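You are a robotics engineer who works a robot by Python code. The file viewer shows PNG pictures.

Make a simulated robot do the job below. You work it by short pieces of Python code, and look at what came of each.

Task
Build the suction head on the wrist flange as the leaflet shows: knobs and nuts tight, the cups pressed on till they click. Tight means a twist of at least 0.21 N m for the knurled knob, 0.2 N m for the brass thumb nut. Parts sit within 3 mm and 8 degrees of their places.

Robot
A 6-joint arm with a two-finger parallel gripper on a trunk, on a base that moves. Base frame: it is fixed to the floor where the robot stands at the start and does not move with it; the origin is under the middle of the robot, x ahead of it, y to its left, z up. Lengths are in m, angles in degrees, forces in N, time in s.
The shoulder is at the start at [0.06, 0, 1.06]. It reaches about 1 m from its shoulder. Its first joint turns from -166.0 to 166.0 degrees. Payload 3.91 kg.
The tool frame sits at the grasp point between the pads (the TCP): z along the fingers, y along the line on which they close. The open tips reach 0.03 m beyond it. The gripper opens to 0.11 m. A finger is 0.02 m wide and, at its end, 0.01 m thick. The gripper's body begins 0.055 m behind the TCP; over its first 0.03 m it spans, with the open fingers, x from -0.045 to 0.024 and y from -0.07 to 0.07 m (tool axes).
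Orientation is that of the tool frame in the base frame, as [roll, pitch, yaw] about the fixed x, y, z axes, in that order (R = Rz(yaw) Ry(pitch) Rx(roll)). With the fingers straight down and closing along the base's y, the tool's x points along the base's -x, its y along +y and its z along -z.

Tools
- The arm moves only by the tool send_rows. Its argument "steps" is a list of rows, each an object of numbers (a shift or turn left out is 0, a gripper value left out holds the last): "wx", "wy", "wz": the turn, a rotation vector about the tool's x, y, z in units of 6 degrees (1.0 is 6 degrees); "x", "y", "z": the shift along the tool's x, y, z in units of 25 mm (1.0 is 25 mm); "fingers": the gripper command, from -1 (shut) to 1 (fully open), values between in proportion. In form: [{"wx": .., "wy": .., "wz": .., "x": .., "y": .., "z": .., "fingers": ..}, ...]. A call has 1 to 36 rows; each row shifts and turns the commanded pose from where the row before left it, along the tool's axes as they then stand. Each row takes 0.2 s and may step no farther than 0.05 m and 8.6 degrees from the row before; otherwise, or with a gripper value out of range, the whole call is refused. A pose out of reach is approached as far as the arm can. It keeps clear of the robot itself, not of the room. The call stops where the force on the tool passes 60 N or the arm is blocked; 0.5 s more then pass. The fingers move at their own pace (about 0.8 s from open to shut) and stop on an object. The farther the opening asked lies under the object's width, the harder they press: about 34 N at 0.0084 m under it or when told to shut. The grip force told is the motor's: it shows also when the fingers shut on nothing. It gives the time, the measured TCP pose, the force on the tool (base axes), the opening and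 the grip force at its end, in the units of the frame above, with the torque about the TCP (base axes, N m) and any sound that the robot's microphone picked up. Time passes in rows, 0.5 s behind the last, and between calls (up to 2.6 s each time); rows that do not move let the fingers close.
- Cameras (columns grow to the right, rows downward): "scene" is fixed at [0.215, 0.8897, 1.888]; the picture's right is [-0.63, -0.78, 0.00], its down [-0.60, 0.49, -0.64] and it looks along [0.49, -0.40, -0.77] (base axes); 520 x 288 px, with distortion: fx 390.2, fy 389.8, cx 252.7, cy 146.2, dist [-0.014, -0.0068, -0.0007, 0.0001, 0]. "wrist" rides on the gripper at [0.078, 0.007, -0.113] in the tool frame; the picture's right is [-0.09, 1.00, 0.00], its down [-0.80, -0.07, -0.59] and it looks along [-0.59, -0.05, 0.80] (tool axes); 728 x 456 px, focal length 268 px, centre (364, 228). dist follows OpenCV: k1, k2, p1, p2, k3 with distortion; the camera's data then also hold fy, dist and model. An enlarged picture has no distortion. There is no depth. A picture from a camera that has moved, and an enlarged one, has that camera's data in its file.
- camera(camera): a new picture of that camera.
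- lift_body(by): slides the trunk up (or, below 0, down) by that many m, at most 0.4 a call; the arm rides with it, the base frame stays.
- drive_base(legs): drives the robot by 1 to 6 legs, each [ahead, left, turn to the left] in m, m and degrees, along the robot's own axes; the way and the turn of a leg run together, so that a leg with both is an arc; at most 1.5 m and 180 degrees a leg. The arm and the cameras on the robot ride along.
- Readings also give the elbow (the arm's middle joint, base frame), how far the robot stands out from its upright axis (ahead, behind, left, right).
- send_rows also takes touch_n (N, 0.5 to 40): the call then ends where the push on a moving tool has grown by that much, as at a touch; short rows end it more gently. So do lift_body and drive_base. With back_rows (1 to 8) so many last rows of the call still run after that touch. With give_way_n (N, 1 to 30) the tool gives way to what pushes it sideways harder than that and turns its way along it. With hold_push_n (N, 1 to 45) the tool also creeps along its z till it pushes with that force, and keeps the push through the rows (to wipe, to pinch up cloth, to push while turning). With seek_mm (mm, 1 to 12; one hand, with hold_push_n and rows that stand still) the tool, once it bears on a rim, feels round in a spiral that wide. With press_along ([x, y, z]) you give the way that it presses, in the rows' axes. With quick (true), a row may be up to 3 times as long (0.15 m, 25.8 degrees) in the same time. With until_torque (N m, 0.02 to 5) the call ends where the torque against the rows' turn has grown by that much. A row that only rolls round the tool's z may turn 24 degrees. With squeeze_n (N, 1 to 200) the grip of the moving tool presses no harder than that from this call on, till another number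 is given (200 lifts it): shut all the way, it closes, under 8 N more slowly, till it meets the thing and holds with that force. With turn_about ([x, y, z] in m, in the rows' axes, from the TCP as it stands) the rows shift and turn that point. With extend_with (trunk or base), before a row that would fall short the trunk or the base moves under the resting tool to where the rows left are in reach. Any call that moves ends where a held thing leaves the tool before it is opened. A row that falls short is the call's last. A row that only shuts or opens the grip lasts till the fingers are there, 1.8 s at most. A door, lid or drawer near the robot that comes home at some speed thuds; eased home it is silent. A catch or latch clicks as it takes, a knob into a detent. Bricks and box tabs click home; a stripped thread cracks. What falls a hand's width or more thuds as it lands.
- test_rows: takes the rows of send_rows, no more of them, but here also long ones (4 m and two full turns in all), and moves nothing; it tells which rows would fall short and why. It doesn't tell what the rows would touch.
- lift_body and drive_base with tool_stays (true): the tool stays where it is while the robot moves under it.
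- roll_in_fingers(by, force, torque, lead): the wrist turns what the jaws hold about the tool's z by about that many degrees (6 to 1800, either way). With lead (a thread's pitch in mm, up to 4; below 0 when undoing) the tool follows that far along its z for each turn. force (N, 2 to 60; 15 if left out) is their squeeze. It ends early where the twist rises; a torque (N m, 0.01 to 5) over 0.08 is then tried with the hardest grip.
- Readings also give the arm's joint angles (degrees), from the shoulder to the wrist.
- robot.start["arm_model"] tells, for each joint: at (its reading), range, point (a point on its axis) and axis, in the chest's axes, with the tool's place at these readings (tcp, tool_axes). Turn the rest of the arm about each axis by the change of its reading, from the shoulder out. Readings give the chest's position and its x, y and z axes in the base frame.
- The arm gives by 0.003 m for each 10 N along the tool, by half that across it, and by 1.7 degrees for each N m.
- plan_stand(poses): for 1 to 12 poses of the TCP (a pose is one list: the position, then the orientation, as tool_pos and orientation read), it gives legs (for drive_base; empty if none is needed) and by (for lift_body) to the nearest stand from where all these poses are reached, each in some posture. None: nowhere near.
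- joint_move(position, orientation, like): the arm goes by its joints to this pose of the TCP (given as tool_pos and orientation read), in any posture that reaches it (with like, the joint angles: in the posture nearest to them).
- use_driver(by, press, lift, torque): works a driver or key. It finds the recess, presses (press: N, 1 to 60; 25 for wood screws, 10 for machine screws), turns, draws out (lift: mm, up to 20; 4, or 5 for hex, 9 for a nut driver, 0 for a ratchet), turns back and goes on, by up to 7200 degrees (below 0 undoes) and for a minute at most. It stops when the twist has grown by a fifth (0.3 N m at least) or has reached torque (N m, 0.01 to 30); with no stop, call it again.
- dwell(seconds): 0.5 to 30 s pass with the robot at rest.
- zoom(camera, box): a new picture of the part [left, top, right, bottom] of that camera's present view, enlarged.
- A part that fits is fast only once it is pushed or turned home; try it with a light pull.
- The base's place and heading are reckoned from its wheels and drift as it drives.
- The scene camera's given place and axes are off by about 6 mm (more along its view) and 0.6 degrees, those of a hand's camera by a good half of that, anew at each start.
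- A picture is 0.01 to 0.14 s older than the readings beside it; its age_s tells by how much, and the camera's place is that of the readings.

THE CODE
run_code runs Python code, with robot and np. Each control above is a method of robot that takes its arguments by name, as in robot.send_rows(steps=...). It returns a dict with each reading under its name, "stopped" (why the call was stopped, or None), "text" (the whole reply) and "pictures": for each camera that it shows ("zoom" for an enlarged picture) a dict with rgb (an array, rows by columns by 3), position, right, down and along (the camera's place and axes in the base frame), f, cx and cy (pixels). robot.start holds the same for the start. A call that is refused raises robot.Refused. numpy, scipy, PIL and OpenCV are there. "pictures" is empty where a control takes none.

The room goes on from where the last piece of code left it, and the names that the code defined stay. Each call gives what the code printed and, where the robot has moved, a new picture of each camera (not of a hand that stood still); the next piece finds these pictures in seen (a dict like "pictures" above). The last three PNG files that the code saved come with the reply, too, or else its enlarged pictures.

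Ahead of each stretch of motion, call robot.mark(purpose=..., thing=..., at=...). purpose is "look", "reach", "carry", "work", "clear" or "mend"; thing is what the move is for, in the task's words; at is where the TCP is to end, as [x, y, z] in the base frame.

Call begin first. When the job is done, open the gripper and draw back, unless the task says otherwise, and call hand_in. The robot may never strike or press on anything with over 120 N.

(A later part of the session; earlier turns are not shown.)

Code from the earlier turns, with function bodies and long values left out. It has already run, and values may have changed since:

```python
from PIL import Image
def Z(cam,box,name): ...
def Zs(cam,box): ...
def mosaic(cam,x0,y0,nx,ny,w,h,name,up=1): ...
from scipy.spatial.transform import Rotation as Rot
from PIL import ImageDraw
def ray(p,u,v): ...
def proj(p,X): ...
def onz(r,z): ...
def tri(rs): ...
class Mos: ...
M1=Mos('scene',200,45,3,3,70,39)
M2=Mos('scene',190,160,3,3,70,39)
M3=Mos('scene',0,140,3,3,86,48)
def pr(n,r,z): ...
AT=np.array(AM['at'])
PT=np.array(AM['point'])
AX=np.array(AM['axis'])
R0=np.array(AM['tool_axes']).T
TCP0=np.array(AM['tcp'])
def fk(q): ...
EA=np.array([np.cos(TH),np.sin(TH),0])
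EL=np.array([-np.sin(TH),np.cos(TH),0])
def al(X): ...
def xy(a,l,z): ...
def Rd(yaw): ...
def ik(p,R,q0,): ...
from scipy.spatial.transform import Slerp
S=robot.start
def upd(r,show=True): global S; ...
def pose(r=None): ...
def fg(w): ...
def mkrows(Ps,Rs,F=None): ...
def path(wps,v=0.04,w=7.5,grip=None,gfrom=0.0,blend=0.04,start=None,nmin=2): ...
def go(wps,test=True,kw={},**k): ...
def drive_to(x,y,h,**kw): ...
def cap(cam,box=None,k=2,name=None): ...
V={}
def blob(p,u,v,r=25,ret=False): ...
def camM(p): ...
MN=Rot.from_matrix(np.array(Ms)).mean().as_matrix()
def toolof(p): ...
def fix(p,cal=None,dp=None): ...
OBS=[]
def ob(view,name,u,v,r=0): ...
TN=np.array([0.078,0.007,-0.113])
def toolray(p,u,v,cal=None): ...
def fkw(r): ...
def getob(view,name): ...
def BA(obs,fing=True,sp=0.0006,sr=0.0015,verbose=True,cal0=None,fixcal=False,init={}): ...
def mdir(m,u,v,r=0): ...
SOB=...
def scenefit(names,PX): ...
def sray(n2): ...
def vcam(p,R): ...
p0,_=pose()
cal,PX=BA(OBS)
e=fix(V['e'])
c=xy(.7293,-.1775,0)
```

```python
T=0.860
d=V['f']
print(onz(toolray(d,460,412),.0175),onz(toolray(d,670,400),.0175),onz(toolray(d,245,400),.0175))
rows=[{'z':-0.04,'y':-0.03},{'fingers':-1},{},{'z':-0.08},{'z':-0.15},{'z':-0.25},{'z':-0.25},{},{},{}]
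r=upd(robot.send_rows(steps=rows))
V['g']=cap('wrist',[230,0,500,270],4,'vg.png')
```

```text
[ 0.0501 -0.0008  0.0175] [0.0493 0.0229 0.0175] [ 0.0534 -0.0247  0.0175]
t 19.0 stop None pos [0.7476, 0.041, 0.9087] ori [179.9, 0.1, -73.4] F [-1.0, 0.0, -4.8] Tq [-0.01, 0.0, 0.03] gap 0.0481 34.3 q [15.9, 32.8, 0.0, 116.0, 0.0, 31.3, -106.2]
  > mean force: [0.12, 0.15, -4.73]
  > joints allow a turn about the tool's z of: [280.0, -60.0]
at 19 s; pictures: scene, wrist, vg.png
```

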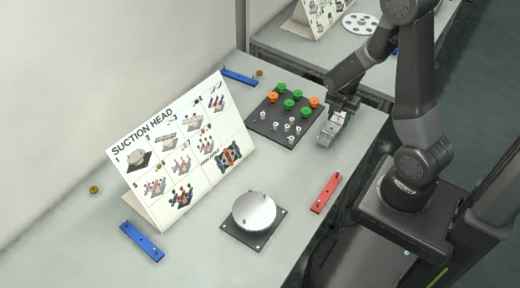

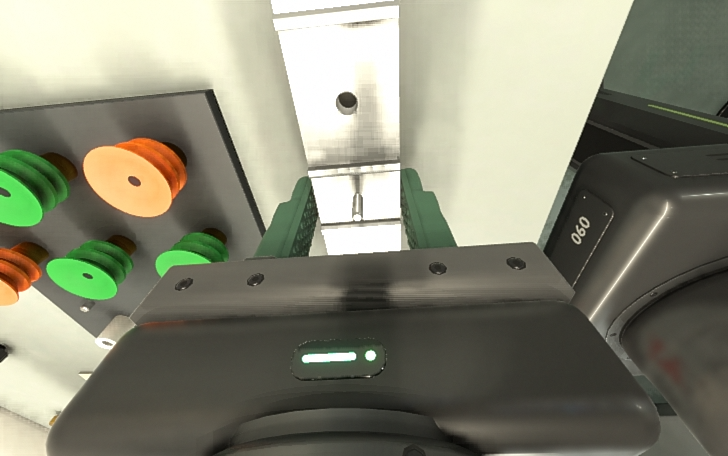

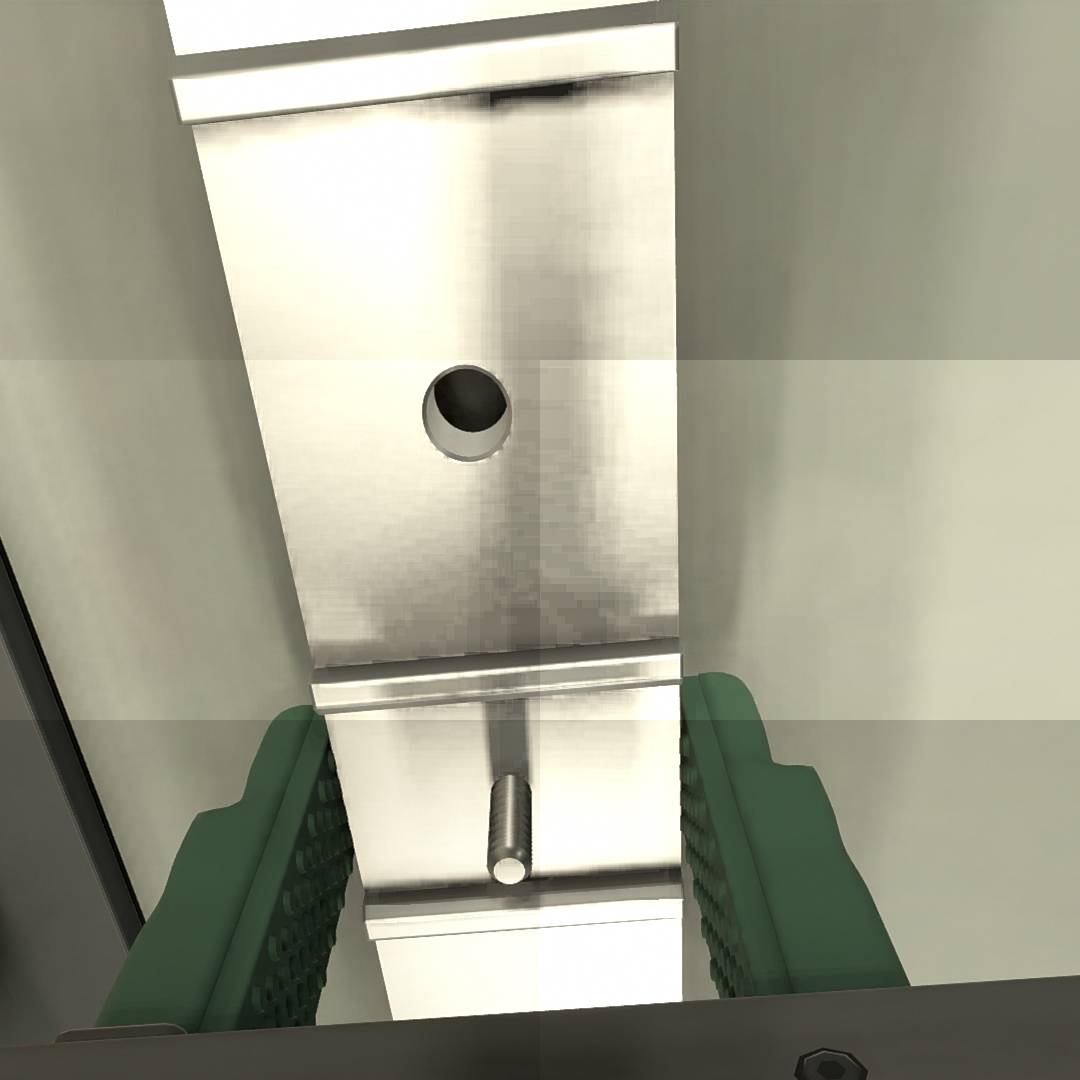

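```python
def path(wps,v=0.04,w=7.5,grip=None,gfrom=0.0,blend=0.04,start=None,acc=0.33,dec=0.33):
    p0,R0_=start or pose()
    P=[p0];Rr=[R0_]
    for p,R in wps:
        P.append(np.array(p,float));Rr.append(Rr[-1] if R is None else R)
    P=np.array(P)
    seg=[max(np.linalg.norm(P[i+1]-P[i])/v,np.degrees(Rot.from_matrix(Rr[i].T@Rr[i+1]).magnitude())/w,1e-6) for i in range(len(P)-1)]
    s=np.r_[0,np.cumsum(seg)];L=s[-1]
    sl=Slerp(s,Rot.from_matrix(np.array(Rr)))
    def lin(u): return np.array([np.interp(u,s,P[:,k]) for k in range(3)])
    def at(u):
        for i in range(1,len(P)-1):
            b=min(blend/v,seg[i-1]/2,seg[i]/2)
            if abs(u-s[i])<b:
                t=(u-s[i]+b)/(2*b)
                return (1-t)**2*lin(s[i]-b)+2*t*(1-t)*P[i]+t*t*lin(s[i]+b)
        return lin(u)
    n=1
    while True:
        i=np.arange(n);wt=np.minimum(1,np.minimum((i+.7)*acc,(n-i-.3)*dec))
        if wt.sum()>=L: break
        n+=1
    us=np.clip(np.r_[0,np.cumsum(wt)/wt.sum()*L],0,L)
    Ps=[at(u) for u in us];Rs=list(sl(us).as_matrix())
    F=None
    if grip is not None: F=[fg(grip) if i>gfrom*n else None for i in range(n+1)]
    return mkrows(Ps,Rs,F)
p0,_=pose()
robot.mark(purpose='carry',thing='beam',at=[float(v) for v in xy(.765,.295,.955)])
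r=go([(p0+[0,0,0.06]+0.01*EL,None),(xy(.695,.322,1.02),Rd(287))],v=0.035,blend=0.06,acc=.2,dec=.2)
V['h']=cap('wrist',[130,0,500,270],4,'vh.png')
```

```text
t 24.1 stop None pos [0.573, 0.5113, 1.0178] ori [-179.8, -0.1, -72.9] F [-0.2, -0.4, -4.4] Tq [0.04, 0.01, 0.0] gap 0.0481 33.8 q [-60.9, 27.9, 0.0, 95.3, -0.3, 56.7, -29.7]
  > joints allow a turn about the tool's z of: [200.0, -140.0]
at 24 s; pictures: scene, wrist, vh.png
```

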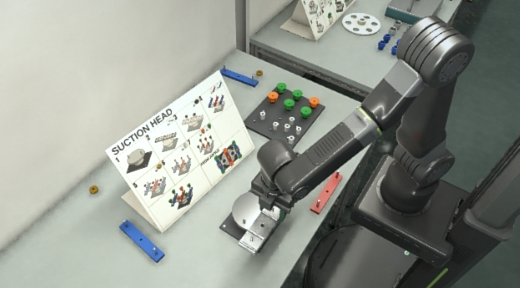

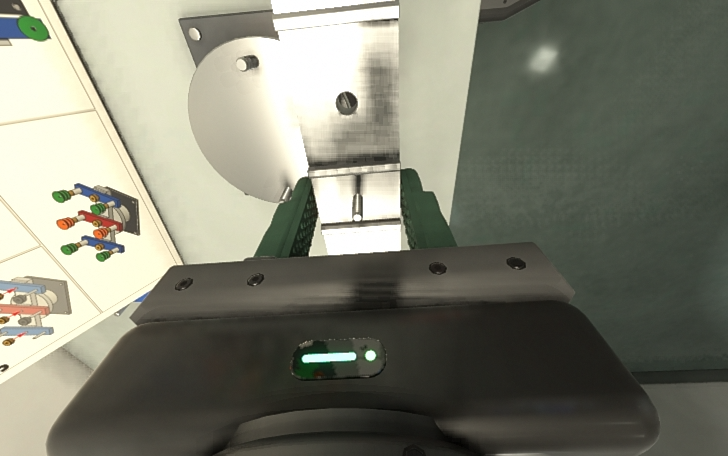

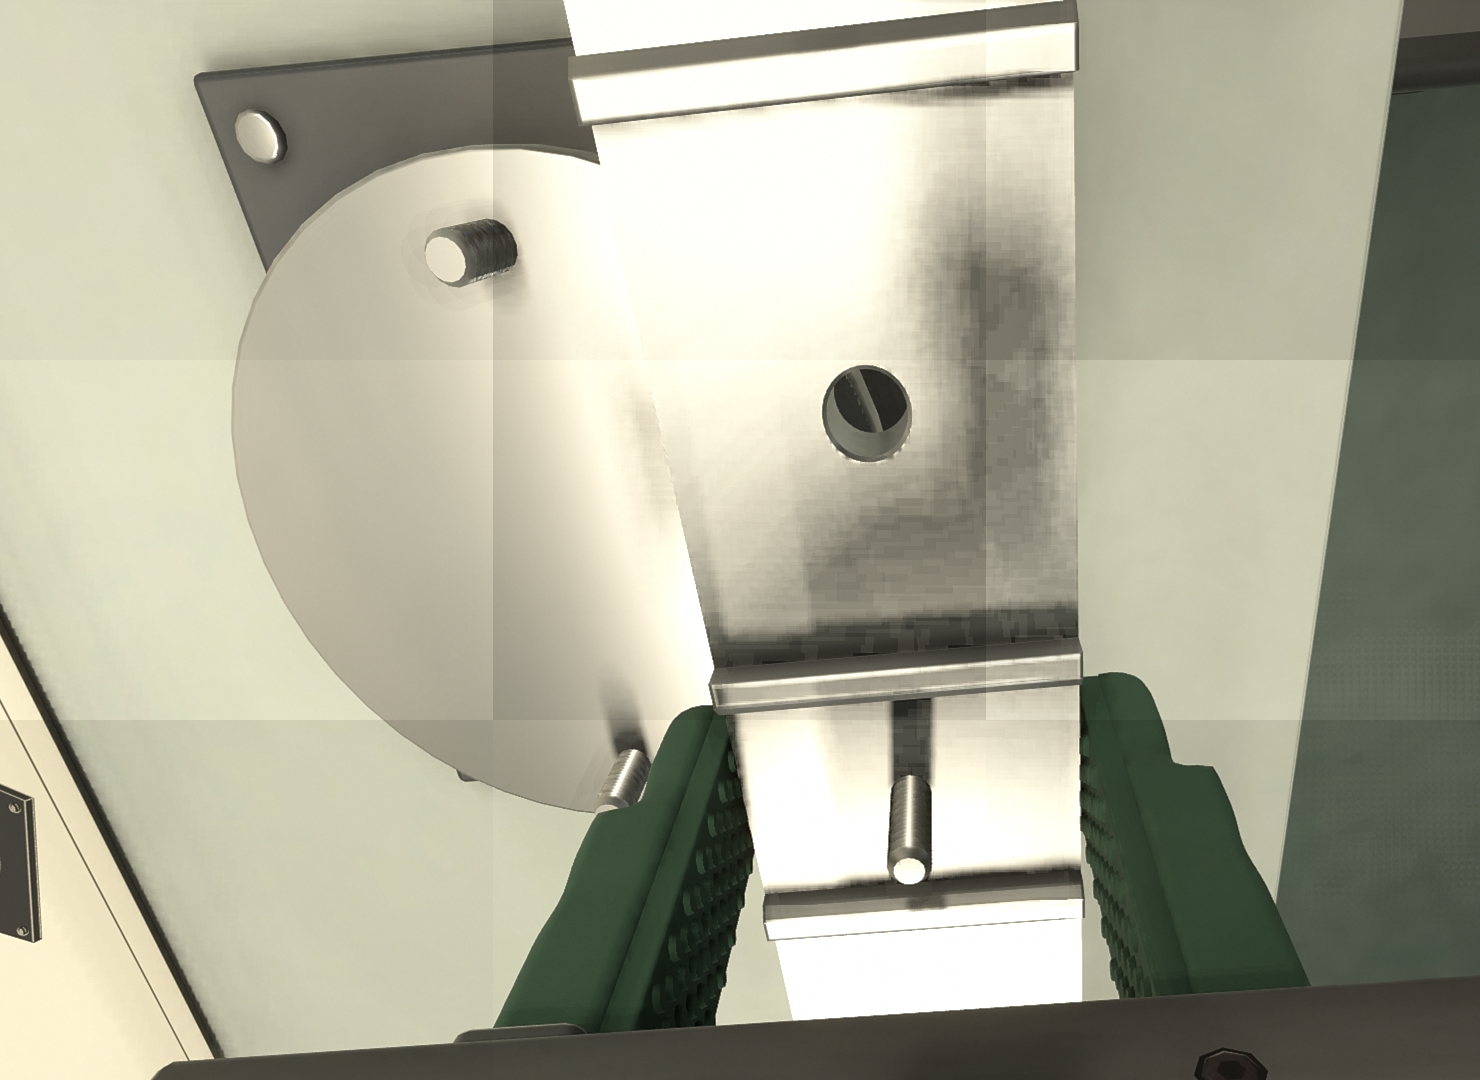

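```python
ob('h','bolt',258,137);ob('a','bolt',1539,370)
ob('h','plc',197,77);ob('a','plc',1488,399)
cal,PX=BA(OBS,verbose=False);CAL=cal.copy();print(cal,al(PX['bolt']),al(PX['plc']))
SOB.update(s3=mdir(M1,649,599),s4=mdir(M1,681,547),s5=mdir(M1,562,584),redp=mdir(M2,1102,83),plc=mdir(M2,445,220),leafc=mdir(M1,409,766))
SO,SM=scenefit(['cO1','cG1','cG2','cG3','cO2','bh1','bh2','bp2','s1','s2','s3','s4','s5','redp','plc'],PX)
h=fix(V['h'])
A,e=tri([ray(h,446,259),sray(mdir(M2,551,247))]);print(al(A),e)
Bq,e=tri([ray(h,612,812),sray(mdir(M2,400,436))]);print(al(Bq),e)
for z in (0.935,0.94,0.945):
    A=onz(ray(h,446,259),z);Bq=onz(ray(h,612,812),z);print(z,al(A),al(Bq),np.linalg.norm(A-Bq))
    A=onz(sray(mdir(M2,551,247)),z);Bq=onz(sray(mdir(M2,400,436)),z);print('  scene',al(A),al(Bq),np.linalg.norm(A-Bq))
for z in (0.915,0.92,0.925):
    A=onz(ray(h,490,247),z);Bq=onz(ray(h,629,766),z);print('base',z,al(A),al(Bq),np.linalg.norm(A-Bq))
for z in (.0175,.0185):print(onz(toolray(V['h'],867,413),z),onz(toolray(V['h'],909,871),z-.0215),onz(toolray(V['h'],1077,100),z),onz(toolray(V['h'],1081,990),z),onz(toolray(V['h'],597,140),z),onz(toolray(V['h'],790,1000),z))
V['h6']=cap('wrist',[220,40,320,230],6,'vh6.png')
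```

```text
[-0.0019  0.0027 -0.0007 -0.0029 -0.0027 -0.0013] [0.8224 0.2372 0.869 ] [0.8321 0.2269 0.8652]
[-0.0102  0.0044 -0.0054 -0.0147 -0.0046 -0.0087] [-1.6054  1.4462 -0.4279  0.3564 -1.1569  1.8807  0.9291  0.1579 -0.0785  1.3536 -0.7169 -0.2079 -0.0569 -1.3981  0.6223 -5.0902  2.268  -2.6902
 -0.3239 -0.2476  0.8851 -0.5492  0.6801  0.0509  0.4755  0.914  -0.3281  5.2073 -1.1831 -1.3165]
[0.7639 0.2568 0.9395] [0.0005, 0.0005]
[0.7649 0.3572 0.939 ] [0.0002, 0.0002]
0.935 [0.7662 0.2571 0.935 ] [0.7667 0.3595 0.935 ] 0.10247161125867896
  scene [0.7648 0.2545 0.935 ] [0.7659 0.3554 0.935 ] 0.10098837641337388
0.94 [0.7642 0.2568 0.94  ] [0.7647 0.3567 0.94  ] 0.0998902809236019
  scene [0.7632 0.2573 0.94  ] [0.7643 0.3578 0.94  ] 0.10045551749174259
0.945 [0.7622 0.2565 0.945 ] [0.7627 0.3538 0.945 ] 0.09730895058852469
  scene [0.7615 0.2602 0.945 ] [0.7627 0.3601 0.945 ] 0.09992265857011148
base 0.915 [0.7659 0.2571 0.915 ] [0.7676 0.3592 0.915 ] 0.10214079538099169
base 0.92 [0.7641 0.2568 0.92  ] [0.7658 0.3566 0.92  ] 0.09980332815124689
base 0.925 [0.7623 0.2566 0.925 ] [0.7639 0.354  0.925 ] 0.09746586092150207
[0.0499 0.     0.0175] [ 0.0016  0.0003 -0.004 ] [0.0762 0.024  0.0175] [-0.0385  0.0237  0.0175] [ 0.0772 -0.0235  0.0175] [-0.0364 -0.0234  0.0175]
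[ 0.0497 -0.      0.0185] [ 0.001   0.0002 -0.003 ] [0.0762 0.0241 0.0185] [-0.0394  0.0238  0.0185] [ 0.0772 -0.0238  0.0185] [-0.0373 -0.0236  0.0185]
at 24 s; pictures: vh6.png
```

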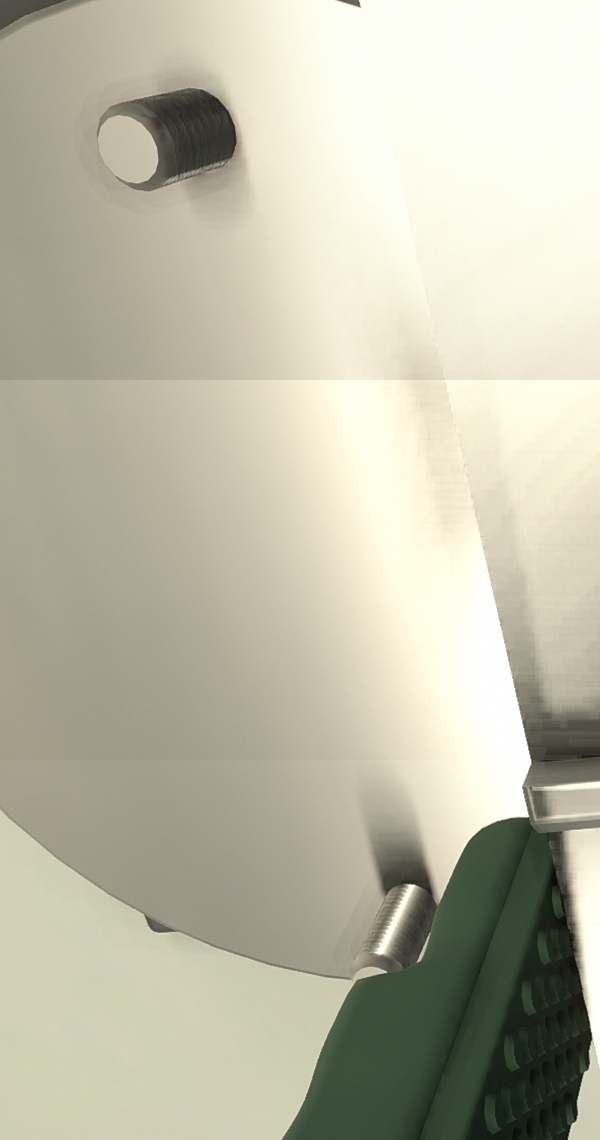

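```python
FA=xy(.7642,.2568,.94);FB=xy(.765,.3568,.94);FC=(FA+FB)/2
r=go([(FC+[0,0,.052]-0.008*EA,Rd(286.4)),(FC+[0,0,.034],None)],v=0.02,acc=.25,dec=.2,blend=.02)
V['i']=cap('wrist',[290,50,410,150],6,'vi.png')
i_=fix(V['i']);print(toolof(V['i'])[0],al(toolof(V['i'])[0]),Rot.from_matrix(toolof(V['i'])[1]).as_euler('xyz',degrees=True),proj(i_,FA))
```

```text
t 26.3 stop None pos [0.642, 0.5155, 0.9753] ori [-179.9, -0.3, -73.4] F [-0.1, 0.4, -4.1] Tq [0.02, 0.0, 0.02] gap 0.0481 33.6 q [-52.6, 35.5, 0.0, 92.0, -0.3, 52.5, -37.5]
  > joints allow a turn about the tool's z of: [210.0, -130.0]
[0.6414 0.5155 0.9738] [0.7636 0.3068 0.9738] [-179.8711   -0.0755  -73.4733] [339.1949 277.2653]
at 26 s; pictures: scene, wrist, vi.png
```

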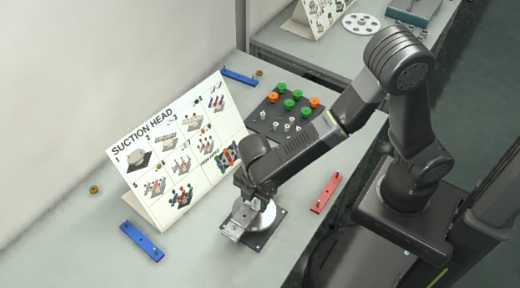

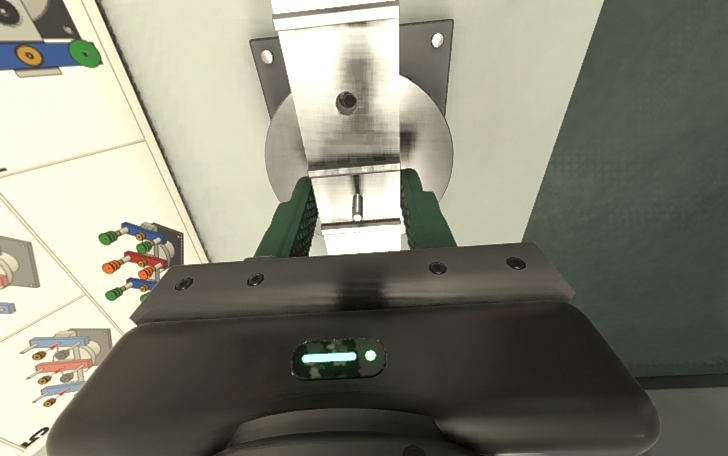

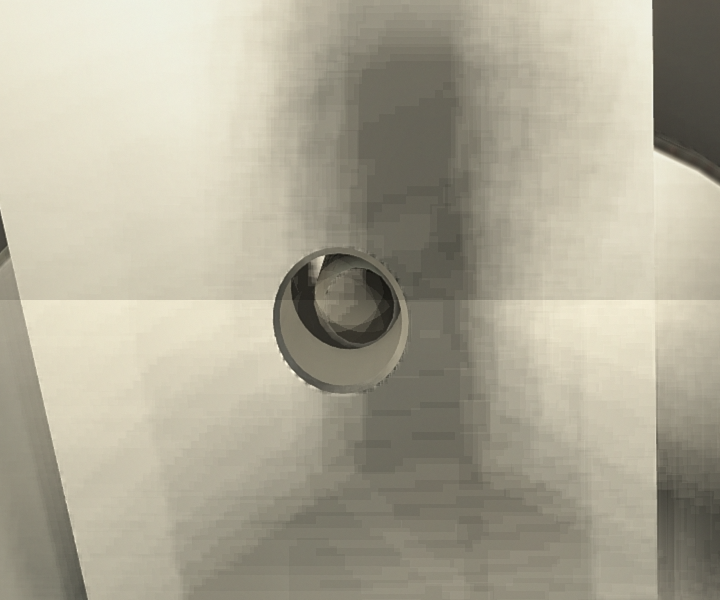

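```python
def show(p,box,k,name,marks=[],gain=False):
    x0,y0,x1,y1=[int(b) for b in box];x0=max(x0,0);y0=max(y0,0)
    a=p['rgb'][y0:y1,x0:x1]
    if gain: a=np.clip((a.astype(float)-a.min())/(np.percentile(a,gain)-a.min()),0,1)**.7*255
    im=Image.fromarray(a.astype(np.uint8));im=im.resize((im.width*k,im.height*k),Image.BICUBIC);d=ImageDraw.Draw(im)
    for m in marks:
        m=(np.atleast_2d(m)+.5-[x0,y0])*k
        if len(m)==1: u,v=m[0];d.line([u-6,v,u+6,v],fill='red');d.line([u,v-6,u,v+6],fill='red')
        else:
            for u,v in m: d.ellipse([u-1,v-1,u+1,v+1],fill='red')
    if name: im.save(name)
    return im
def tproj(p,X):
    M=Rot.from_rotvec(CAL[3:]).as_matrix()@MN;c=(np.asarray(X)-TN-CAL[:3])@M
    return np.stack([p['cx']+p['f']*c[...,0]/c[...,2],p['cy']+p['f']*c[...,1]/c[...,2]],-1)
def circ(c,r,n=36):
    t=np.linspace(0,2*np.pi,n,endpoint=False);return np.array(c)+r*np.c_[np.cos(t),np.sin(t),0*t]
i_=V['i']
hc=onz(toolray(i_,341,320),.0185);print(hc,onz(toolray(i_,355,306),.034))
show(i_,[260,230,430,410],5,'s.png',[tproj(i_,circ(hc,.0049)),tproj(i_,circ(hc+[0,0,.012],.0044))],gain=70)
```

```text
[ 0.0497 -0.      0.0185] [0.0476 0.0002 0.034 ]
at 26 s; pictures: s.png
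```

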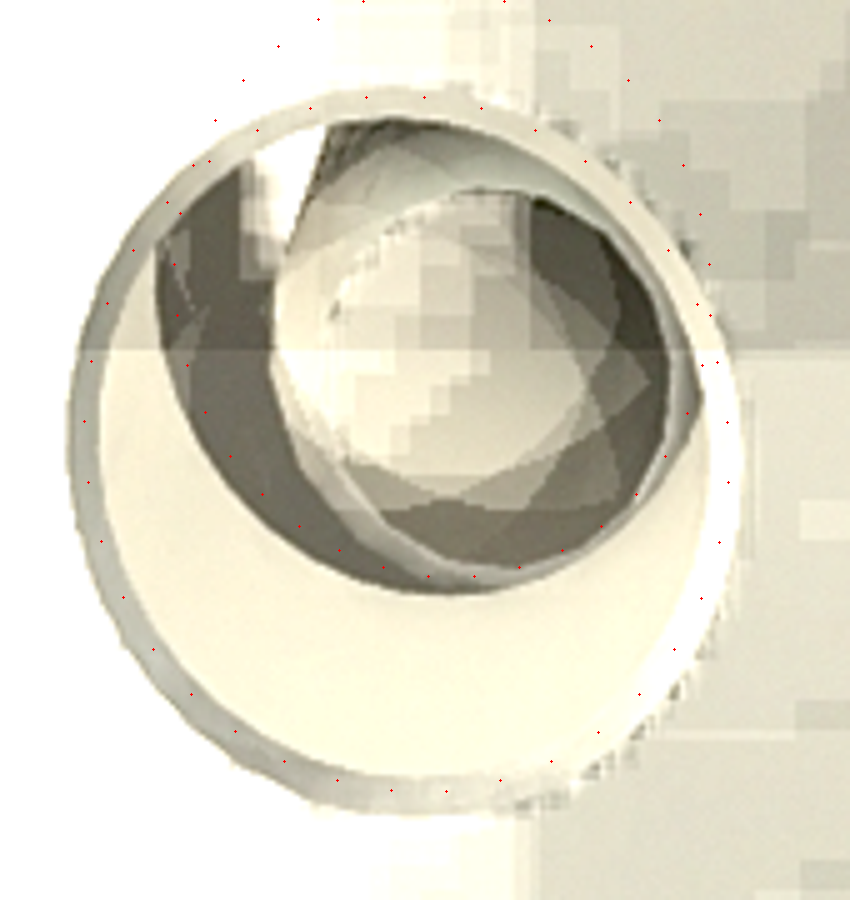

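```python
rows=[{'x':-0.0021/.025,'y':0.0005/.025},{'z':0.04}]+[{'z':0.08}]*4+[{'z':0.12}]*7
r=upd(robot.send_rows(steps=rows,touch_n=6))
V['j']=cap('wrist',[230,0,500,270],4,'vj.png')
```

```text
t 29.3 stop stopped in row 12: the force on the tool changed by as much as was asked; the commanded pose now lies on the row's line, as far along as the tool got pos [0.6405, 0.5177, 0.9522] ori [-179.9, -0.4, -73.4] F [0.6, -2.6, -5.9] Tq [-0.04, -0.07, -0.03] gap 0.0481 34.2 q [-52.8, 38.0, 0.0, 92.6, -0.4, 49.5, -37.1]
  > joints allow a turn about the tool's z of: [210.0, -130.0]
  > stopped in row 12: the force on the tool changed by as much as was asked; the commanded pose now lies on the row's line, as far along as the tool got
at 29 s; pictures: scene, wrist, vj.png
```

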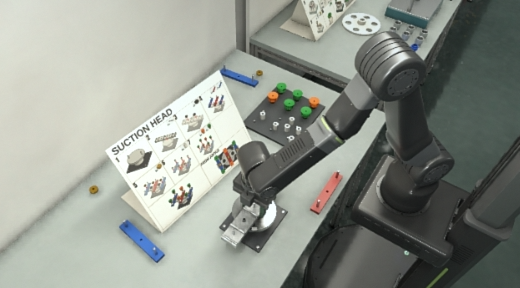

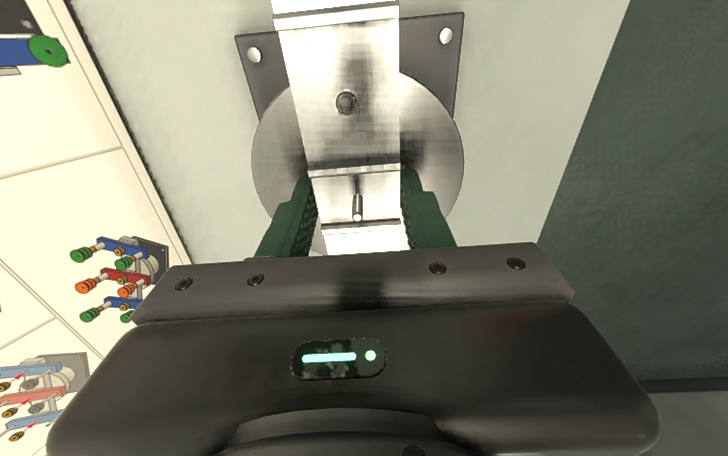

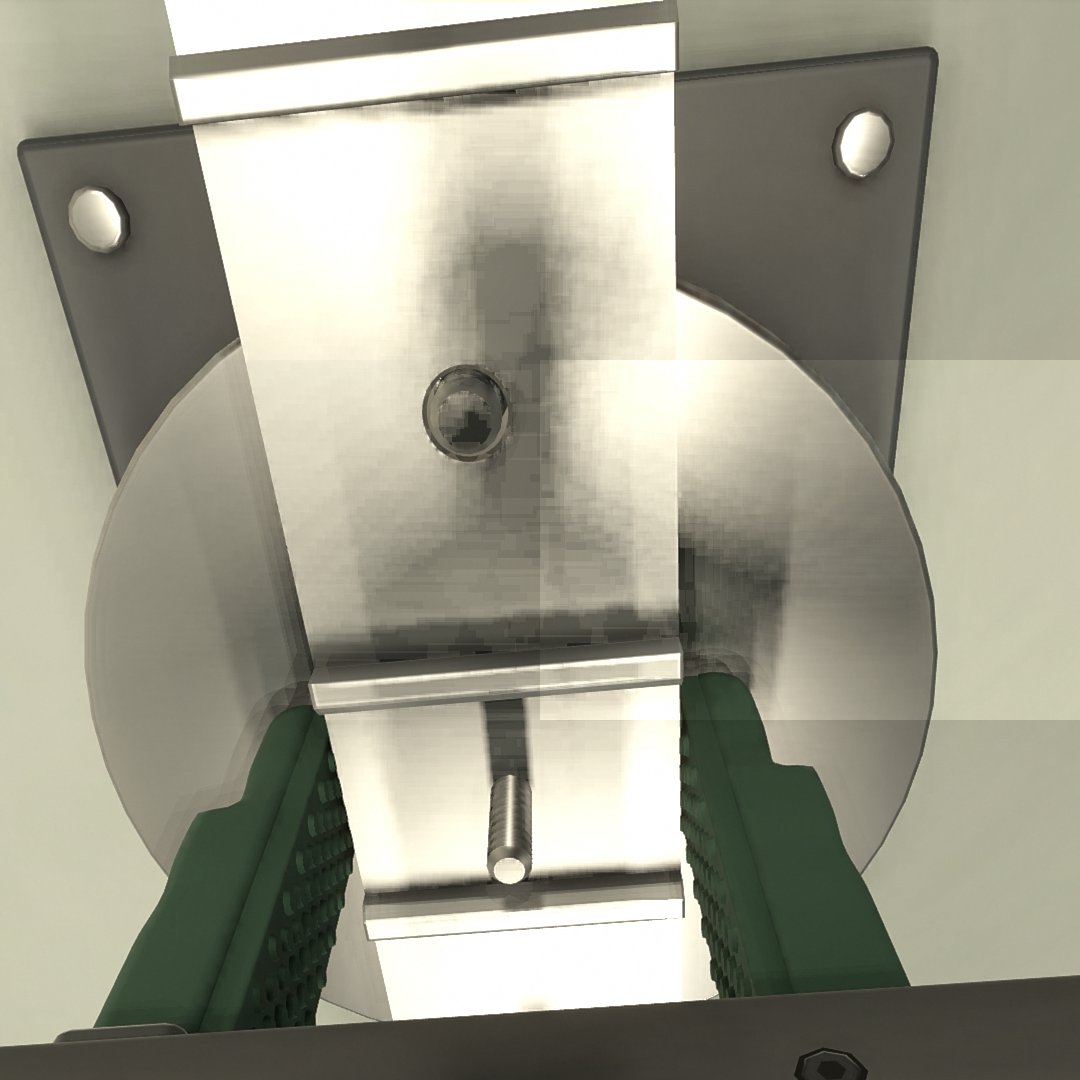

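```python
r=upd(robot.send_rows(steps=[{'z':0.04}]*8,touch_n=9))
V['j']=cap('wrist',[230,0,500,270],4,'vj.png')
```

```text
t 31.1 stop stopped in row 6: the force on the tool changed by as much as was asked; the commanded pose now lies on the row's line, as far along as the tool got pos [0.6406, 0.5169, 0.9504] ori [180.0, -0.2, -73.6] F [0.8, -2.1, -3.6] Tq [0.04, 0.0, -0.01] gap 0.0481 34.3 q [-52.8, 38.1, 0.0, 92.5, -0.1, 49.5, -37.3]
  > joints allow a turn about the tool's z of: [210.0, -130.0]
  > stopped in row 6: the force on the tool changed by as much as was asked; the commanded pose now lies on the row's line, as far along as the tool got
at 31 s; pictures: scene, wrist, vj.png
```

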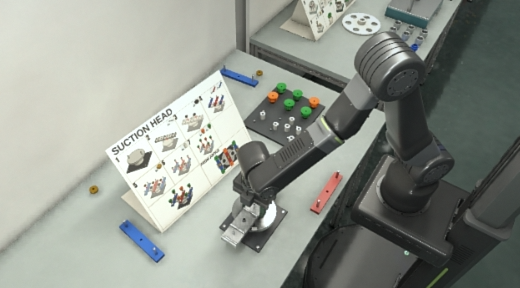

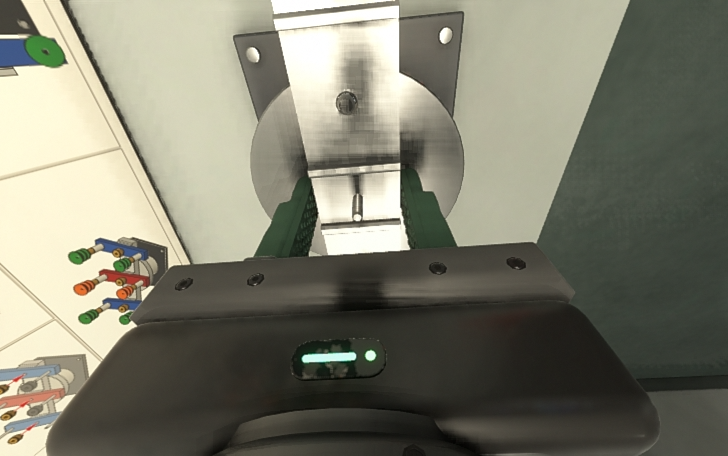

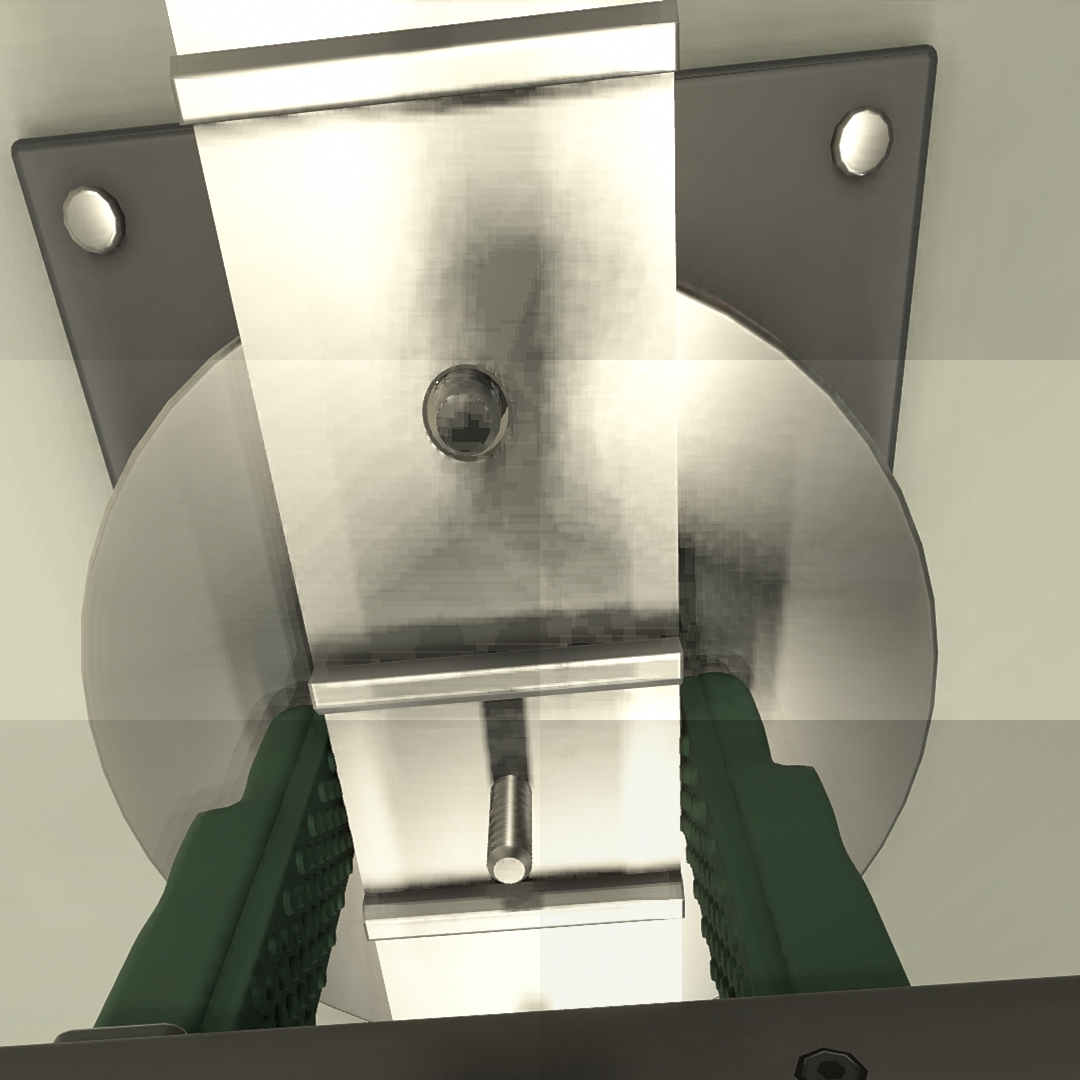

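```python
T=0.860
b4=fix(V['b4'])
for n,uv,z in [('knob1',(347,778),.016),('knob2',(540,916),.016),('nutR',(189,272),.016),('blueR',(198,505),.01),('leafbase',(736,997),0.002)]:
    print(n,al(onz(ray(b4,*uv),T+z)))
for n,m,uv,z in [('nutL',M3,(566,294),.016),('nutR',M1,(441,201),.016),('blueR',M1,(287,233),.01),('blueL',M3,(853,601),.01),('red',M2,(1018,233),.01),('leaf fl',M3,(980,563),0),('leaf fr',M1,(409,766),0),('leaf bl',M3,(733,346),0),('wall',M3,(0,686),0),('wall',M1,(272,31),0),('corner',M1,(1404,517),0)]:
    print(n,al(onz(sray(mdir(m,*uv)),T+z)))
a_=fix(V['a'])
X,e=tri([sray(mdir(M1,141,185)),ray(a_,1280,1323)]);print('leaf top right',al(X),e)
LT=X.copy();print('leaf top left',al(onz(sray(mdir(M3,636,66)),X[2])))
e_=fix(V['e']);e0=dict(e_,f=268.,cx=364.,cy=228.)
print('nut3',al(onz(ray(e0,44,321),T+.016)),al(onz(ray(a_,1045,1090),T+.016)))
print('leaf back',al(onz(ray(e0,63,247),T)),al(onz(ray(a_,1033,935),T)),al(onz(ray(a_,1087,950),T)))
V['arm']=cap('scene',[220,10,460,260],5,'arm.png')
print(S['elbow'],S['chest position'],S['joint angles'])
```

```text
knob1 [ 1.1844 -0.0847  0.876 ]
knob2 [ 1.1481 -0.011   0.876 ]
nutR [ 1.1084 -0.2557  0.876 ]
blueR [ 1.1672 -0.1896  0.87  ]
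leafbase [1.0981 0.0538 0.862 ]
nutL [1.2312 0.4998 0.876 ]
nutR [ 1.1099 -0.2592  0.876 ]
blueR [ 1.1682 -0.1962  0.87  ]
blueL [0.9909 0.5421 0.87  ]
red [0.6266 0.1024 0.87  ]
leaf fl [0.9587 0.4916 0.86  ]
leaf fr [0.9122 0.0739 0.86  ]
leaf bl [1.1475 0.4696 0.86  ]
wall [1.2944 0.7917 0.86  ]
wall [ 1.2868 -0.3512  0.86  ]
corner [ 0.5889 -0.3381  0.86  ]
leaf top right [1.0598 0.058  1.1216] [0.001, 0.001]
leaf top left [1.1053 0.4769 1.1216]
nut3 [1.2108 0.1739 0.876 ] [1.2145 0.1723 0.876 ]
leaf back [1.1021 0.0557 0.86  ] [1.1038 0.1387 0.86  ] [1.1181 0.1728 0.86  ]
[0.4924, 0.3144, 1.4302] [0.356, 0.088, 1.06] [-52.8, 38.1, 0.0, 92.5, -0.1, 49.5, -37.3]
at 31 s; pictures: arm.png
```

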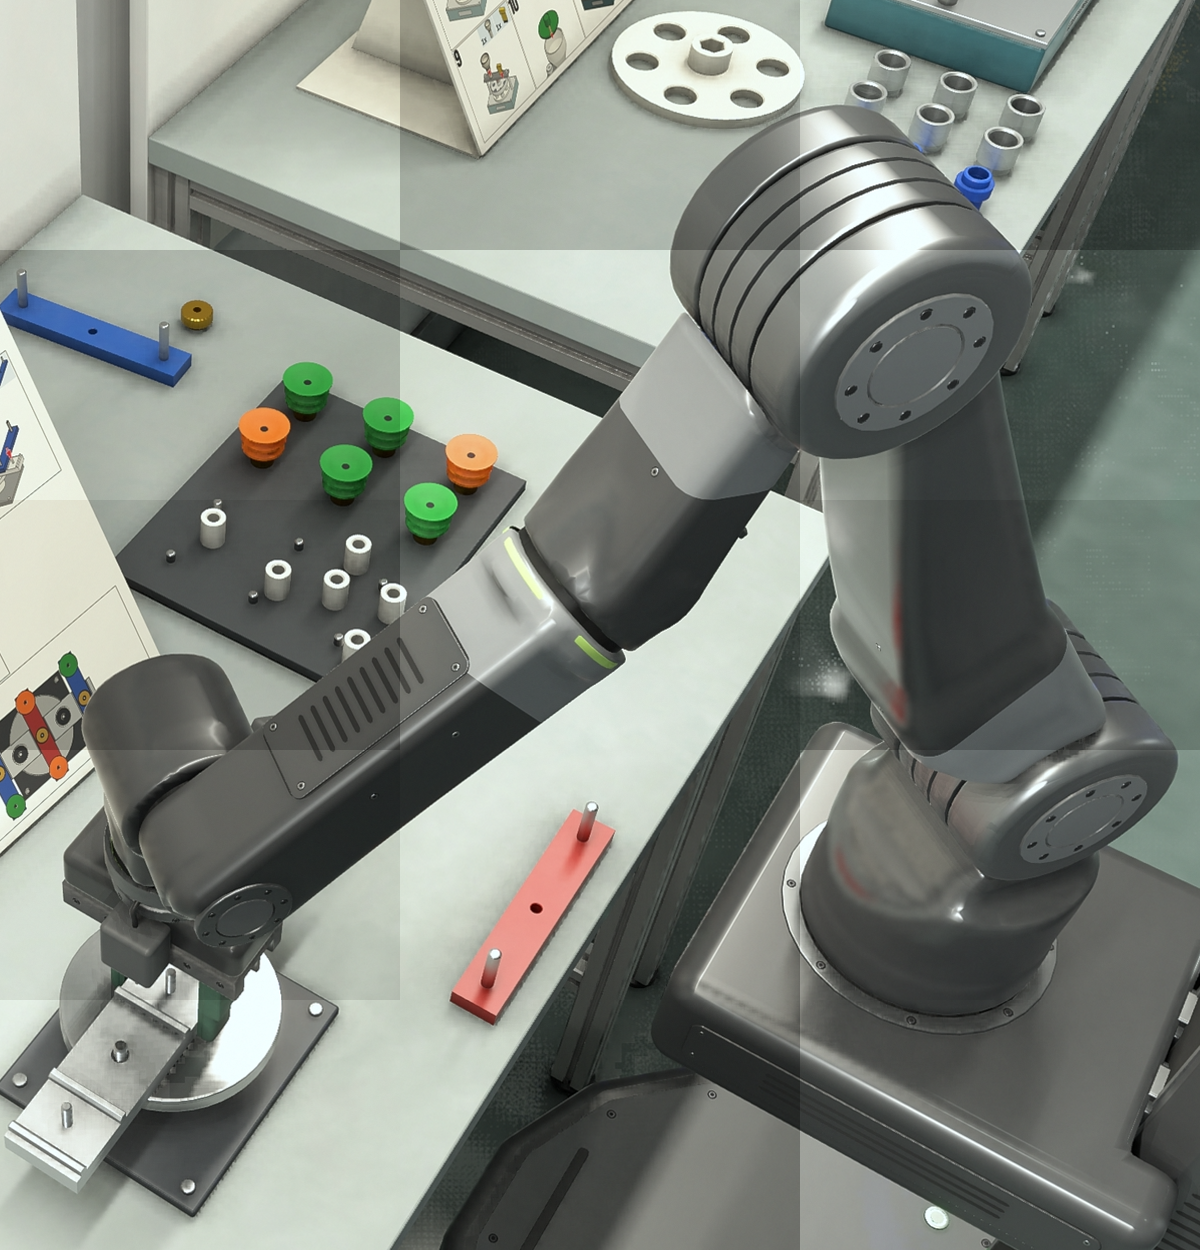

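```python
def scam(p):
    q=dict(p);q.update(position=SO,right=SM[:,0],down=SM[:,1],along=SM[:,2]);return q
def frames(q):
    R=np.eye(3);t=np.zeros(3);out=[]
    for i in range(7):
        if i!=2:
            Ri=Rot.from_rotvec(AX[i]/np.linalg.norm(AX[i])*np.radians(q[i]-AT[i])).as_matrix()
            t=t+R@(PT[i]-Ri@PT[i]);R=R@Ri
        out.append((R.copy(),t.copy()))
    return out
def skel(q,cp,C):
    F=frames(q);w=lambda i,P:cp+C@(F[i][0]@P+F[i][1]);d=lambda i,v:C@F[i][0]@v
    W=w(4,PT[5]);j5=d(4,AX[5]);j4=d(4,AX[4]);J4=w(4,PT[4])
    Fw=J4+j4*((W-J4)@j4)
    return dict(sh=w(0,PT[1]),el=w(1,PT[3]),j3=d(1,AX[3]),J4=J4,Fw=Fw,W=W,j5=j5,j4=j4,tcp=w(6,TCP0),R=C@F[6][0]@R0)
def chest(r=None):
    r=r or S;return np.array(r['chest position']),np.array(r['chest axes']).T
k=skel(S['joint angles'],*chest());sc=scam(V['arm'])
im=Image.fromarray(sc['rgb']);d=ImageDraw.Draw(im)
def L3(a,b,c='red'): d.line([*proj(sc,a),*proj(sc,b)],fill=c,width=2)
def box3(o,M,lo,hi,c):
    P=[o+M@np.array([x,y,z]) for x in (lo[0],hi[0]) for y in (lo[1],hi[1]) for z in (lo[2],hi[2])]
    for i in range(8):
        for b in (1,2,4):
            if not i&b: L3(P[i],P[i|b],c)
L3(k['sh'],k['el']);L3(k['el'],k['J4']);L3(k['J4'],k['Fw']);L3(k['Fw'],k['W']);L3(k['W'],k['tcp'])
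Mf=np.c_[k['j4'],k['j5'],np.cross(k['j4'],k['j5'])]
box3(k['Fw'],Mf,(-.245,-.035,-.035),(.035,.035,.035),'yellow')
box3(k['tcp'],k['R'],(-.03,-.075,-.125),(.03,.075,-.055),'cyan')
im.crop((0,400,800,1250)).resize((1200,1275)).save('s.png')
w0=dict(f=268.,cx=364.,cy=228.)
for uv in [(130,319),(172,266),(533,243),(574,298),(47,445),(659,425),(135,327),(575,305)]:
    o,dd=toolray(w0,*uv);print(uv,[ (o+dd*(x-o[0])/dd[0]).round(4) for x in (0.024,0.03)])
```

```text
(130, 319) [array([ 0.024 , -0.0524, -0.0739]), array([ 0.03  , -0.0453, -0.0785])]
(172, 266) [array([ 0.024 , -0.0527, -0.0555]), array([ 0.03  , -0.0455, -0.0622])]
(533, 243) [array([ 0.024 ,  0.053 , -0.0559]), array([ 0.03  ,  0.048 , -0.0626])]
(574, 298) [array([ 0.024 ,  0.0525, -0.075 ]), array([ 0.03  ,  0.0475, -0.0795])]
(47, 445) [array([ 0.024 , -0.049 , -0.0989]), array([ 0.03  , -0.0422, -0.1006])]
(659, 425) [array([ 0.024 ,  0.0504, -0.0989]), array([ 0.03  ,  0.0457, -0.1006])]
(135, 327) [array([ 0.024 , -0.0495, -0.0763]), array([ 0.03  , -0.0426, -0.0806])]
(575, 305) [array([ 0.024 ,  0.0515, -0.0769]), array([ 0.03  ,  0.0467, -0.0811])]
at 31 s; pictures: s.png
```

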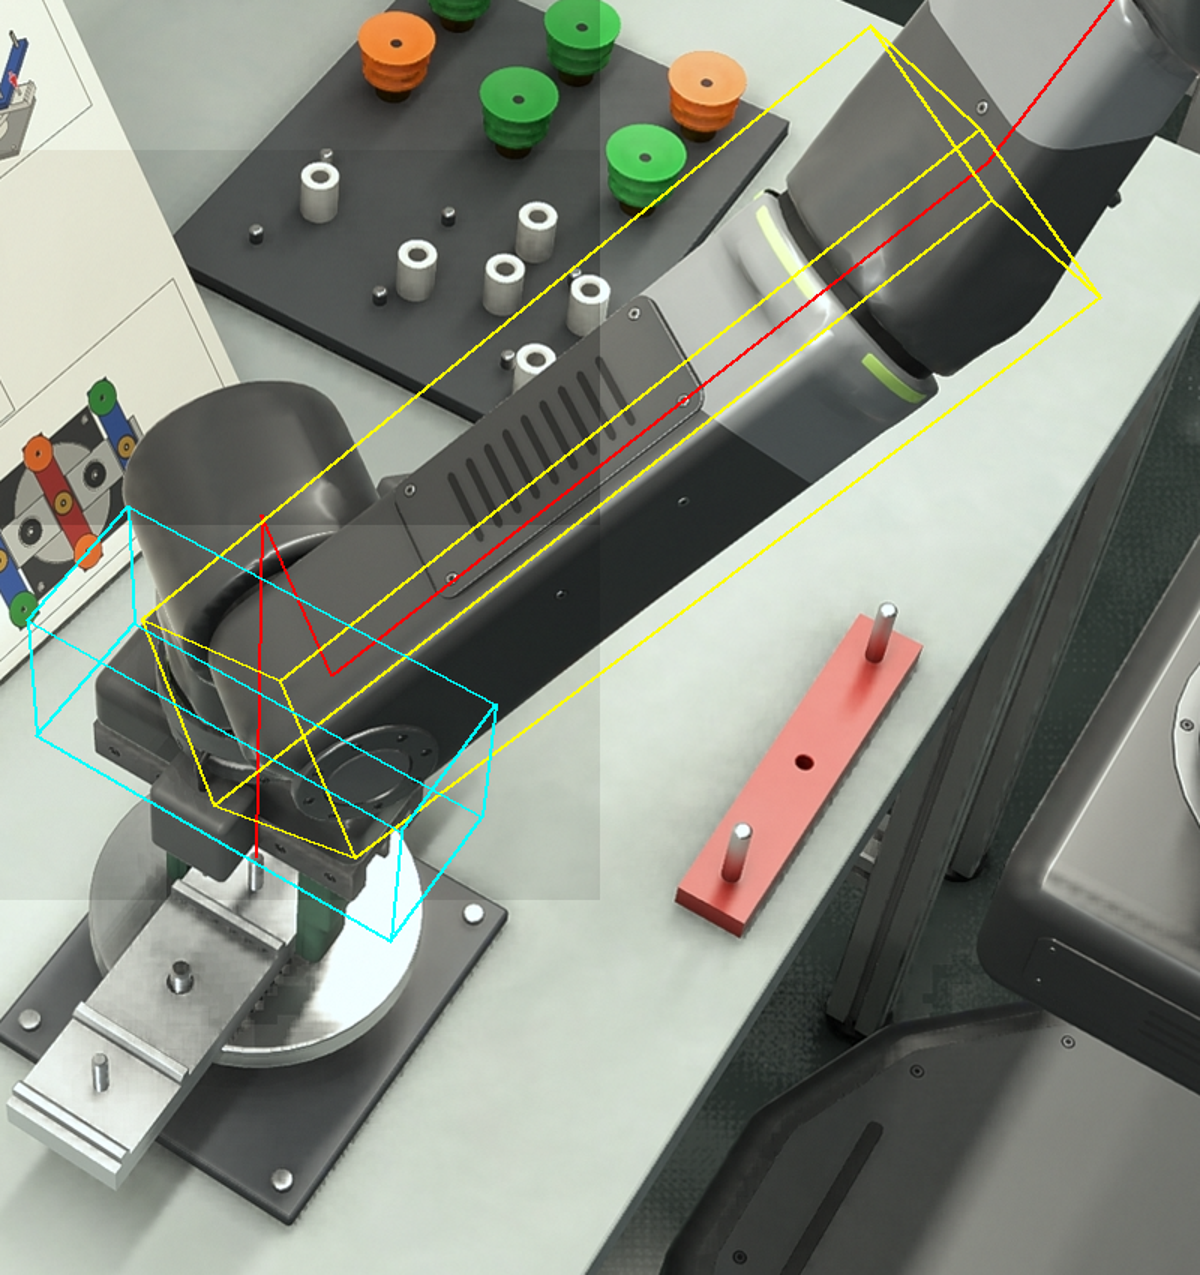

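```python
LEAF=dict(fr=xy(.912,.074,.86),fl=xy(.9587,.4916,.86),tr=xy(1.0598,.058,1.1216),tl=xy(1.1053,.4769,1.1216),br=xy(1.102,.055,.862),bl=xy(1.1475,.4696,.862))
OFF=np.zeros(3)   # drift of the room in the reckoned frame
def leafpts():
    u=np.linspace(0,1,43)[:,None,None];v=np.linspace(0,1,31)[None,:,None];L=LEAF
    q=lambda a,b,c,d:((a*(1-u)+b*u)*(1-v)+(c*(1-u)+d*u)*v).reshape(-1,3)
    m=lambda a,b,t:a*(1-t)+b*t
    return np.r_[q(L['fr'],L['fl'],L['tr'],L['tl']),q(L['fr'],L['fl'],L['br'],L['bl']),
       q(m(L['br'],L['bl'],.19),m(L['br'],L['bl'],.81),m(L['tr'],L['tl'],.19),m(L['tr'],L['tl'],.81))]
from scipy.spatial import cKDTree
LT_=cKDTree(leafpts());WALL=1.288
def spheres(k,gap=0.05):
    out=[]
    def seg(a,b,r,n,nm): 
        for t in np.linspace(0,1,n): out.append((a*(1-t)+b*t,r,nm))
    seg(k['sh'],k['el'],.06,8,'upper');seg(k['el'],k['J4'],.055,4,'elbow');seg(k['J4'],k['Fw'],.039,16,'fore')
    R=k['R'];p=k['tcp'];t=lambda *v:p+R@np.array(v)
    seg(k['W'],t(0,0,-.135),.044,4,'wrist');seg(k['W']-k['j5']*.015,k['Fw'],.042,3,'wrist')
    for z in (-.072,-.105):
        for x in (-.01,.01): seg(t(x,-.04,z),t(x,.04,z),.021,5,'body')
    seg(t(-.03,0,-.072),t(-.03,0,-.10),.022,2,'body')
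    seg(t(.05,.007,-.135),t(.088,.007,-.126),.028,3,'cam')
    for s in (-1,1): seg(t(0,s*(gap/2+.005),.02),t(0,s*(gap/2+.008),-.05),.011,6,'finger')
    return out
def clear(k,gap=0.05):
    sp=spheres(k,gap);C=np.array([s[0] for s in sp])-OFF;r=np.array([s[1] for s in sp])
    dl=LT_.query(C)[0]-r;dw=WALL-C@EA-r;dt=np.where([s[2]!='finger' for s in sp],C[:,2]-T-r,1)
    return [(round(float(d.min()),3),sp[int(d.argmin())][2]) for d in (dl,dw,dt)]
def ikw(p,R,q0,ch=None):
    cp,C=ch or chest();return ik(C.T@(np.asarray(p)-cp),C.T@R,q0)
def check(rows,start=None,q0=None,ch=None,gap=0.05,verbose=False):
    p,R=start or pose();q=np.array(q0 if q0 is not None else S['joint angles'],float);ch=ch or chest();best=[(9,''),(9,''),(9,'')];emax=0;dq=0
    for i,r in enumerate(rows):
        p=p+R@np.array([r.get(a,0) for a in 'xyz'])*.025;R=R@Rot.from_rotvec(np.radians([r.get(a,0)*6 for a in ('wx','wy','wz')])).as_matrix()
        q2,e=ikw(p,R,q,ch);dq=max(dq,np.abs(q2-q).max());q=q2;emax=max(emax,e);c=clear(skel(q,*ch),gap)
        if verbose: print(i,al(p),q.round(0),c,round(e,4))
        best=[min(b,cc+(i,)) for b,cc in zip(best,c)]
    print('rows',len(rows),'leaf/wall/table',best,'ik',round(emax,4),'dq',round(dq,1),'q',q.round(0));return (p,R),q
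K1=xy(1.1844,-.0847,.876)
p0,R_=pose()
rows=[{'fingers':fg(.06)}]+path([(p0+[0,0,.07],None),(xy(.80,-.085,1.02),None),(xy(1.15,-.087,.99),None),(xy(1.1844,-.0847,.945),Rd(286.9))],v=.045,blend=.12,grip=.05,gfrom=.3)
check(rows);print(robot.test_rows(steps=rows)['text'])
for nm,P in (('k1',xy(1.1844,-.0847,.891)),('k2',xy(1.148,-.011,.891))):
    q,e=ikw(P,Rd(286.9),[0,80,0,20,0,80,-90]);print(nm,q,e,clear(skel(q,*chest())))
```

```text
rows 24 leaf/wall/table [(0.047, 'fore', 23), (0.043, 'body', 23), (0.135, 'body', 23)] ik 0.0 dq 12.4 q [ -1.  75.   0.  18.   0.  87. -90.]
every row is in reach
k1 [ -0.5264  77.9199   0.      20.5805   0.1037  81.4829 -90.0392] 3.103368402087295e-14 [(0.039, 'fore'), (0.043, 'body'), (0.081, 'body')]
k2 [ -6.3782  70.7569   0.      36.1634   0.1044  73.053  -84.2016] 7.266021589147649e-09 [(-0.026, 'fore'), (0.079, 'body'), (0.081, 'body')]
at 31 s; pictures: scene, wrist
```

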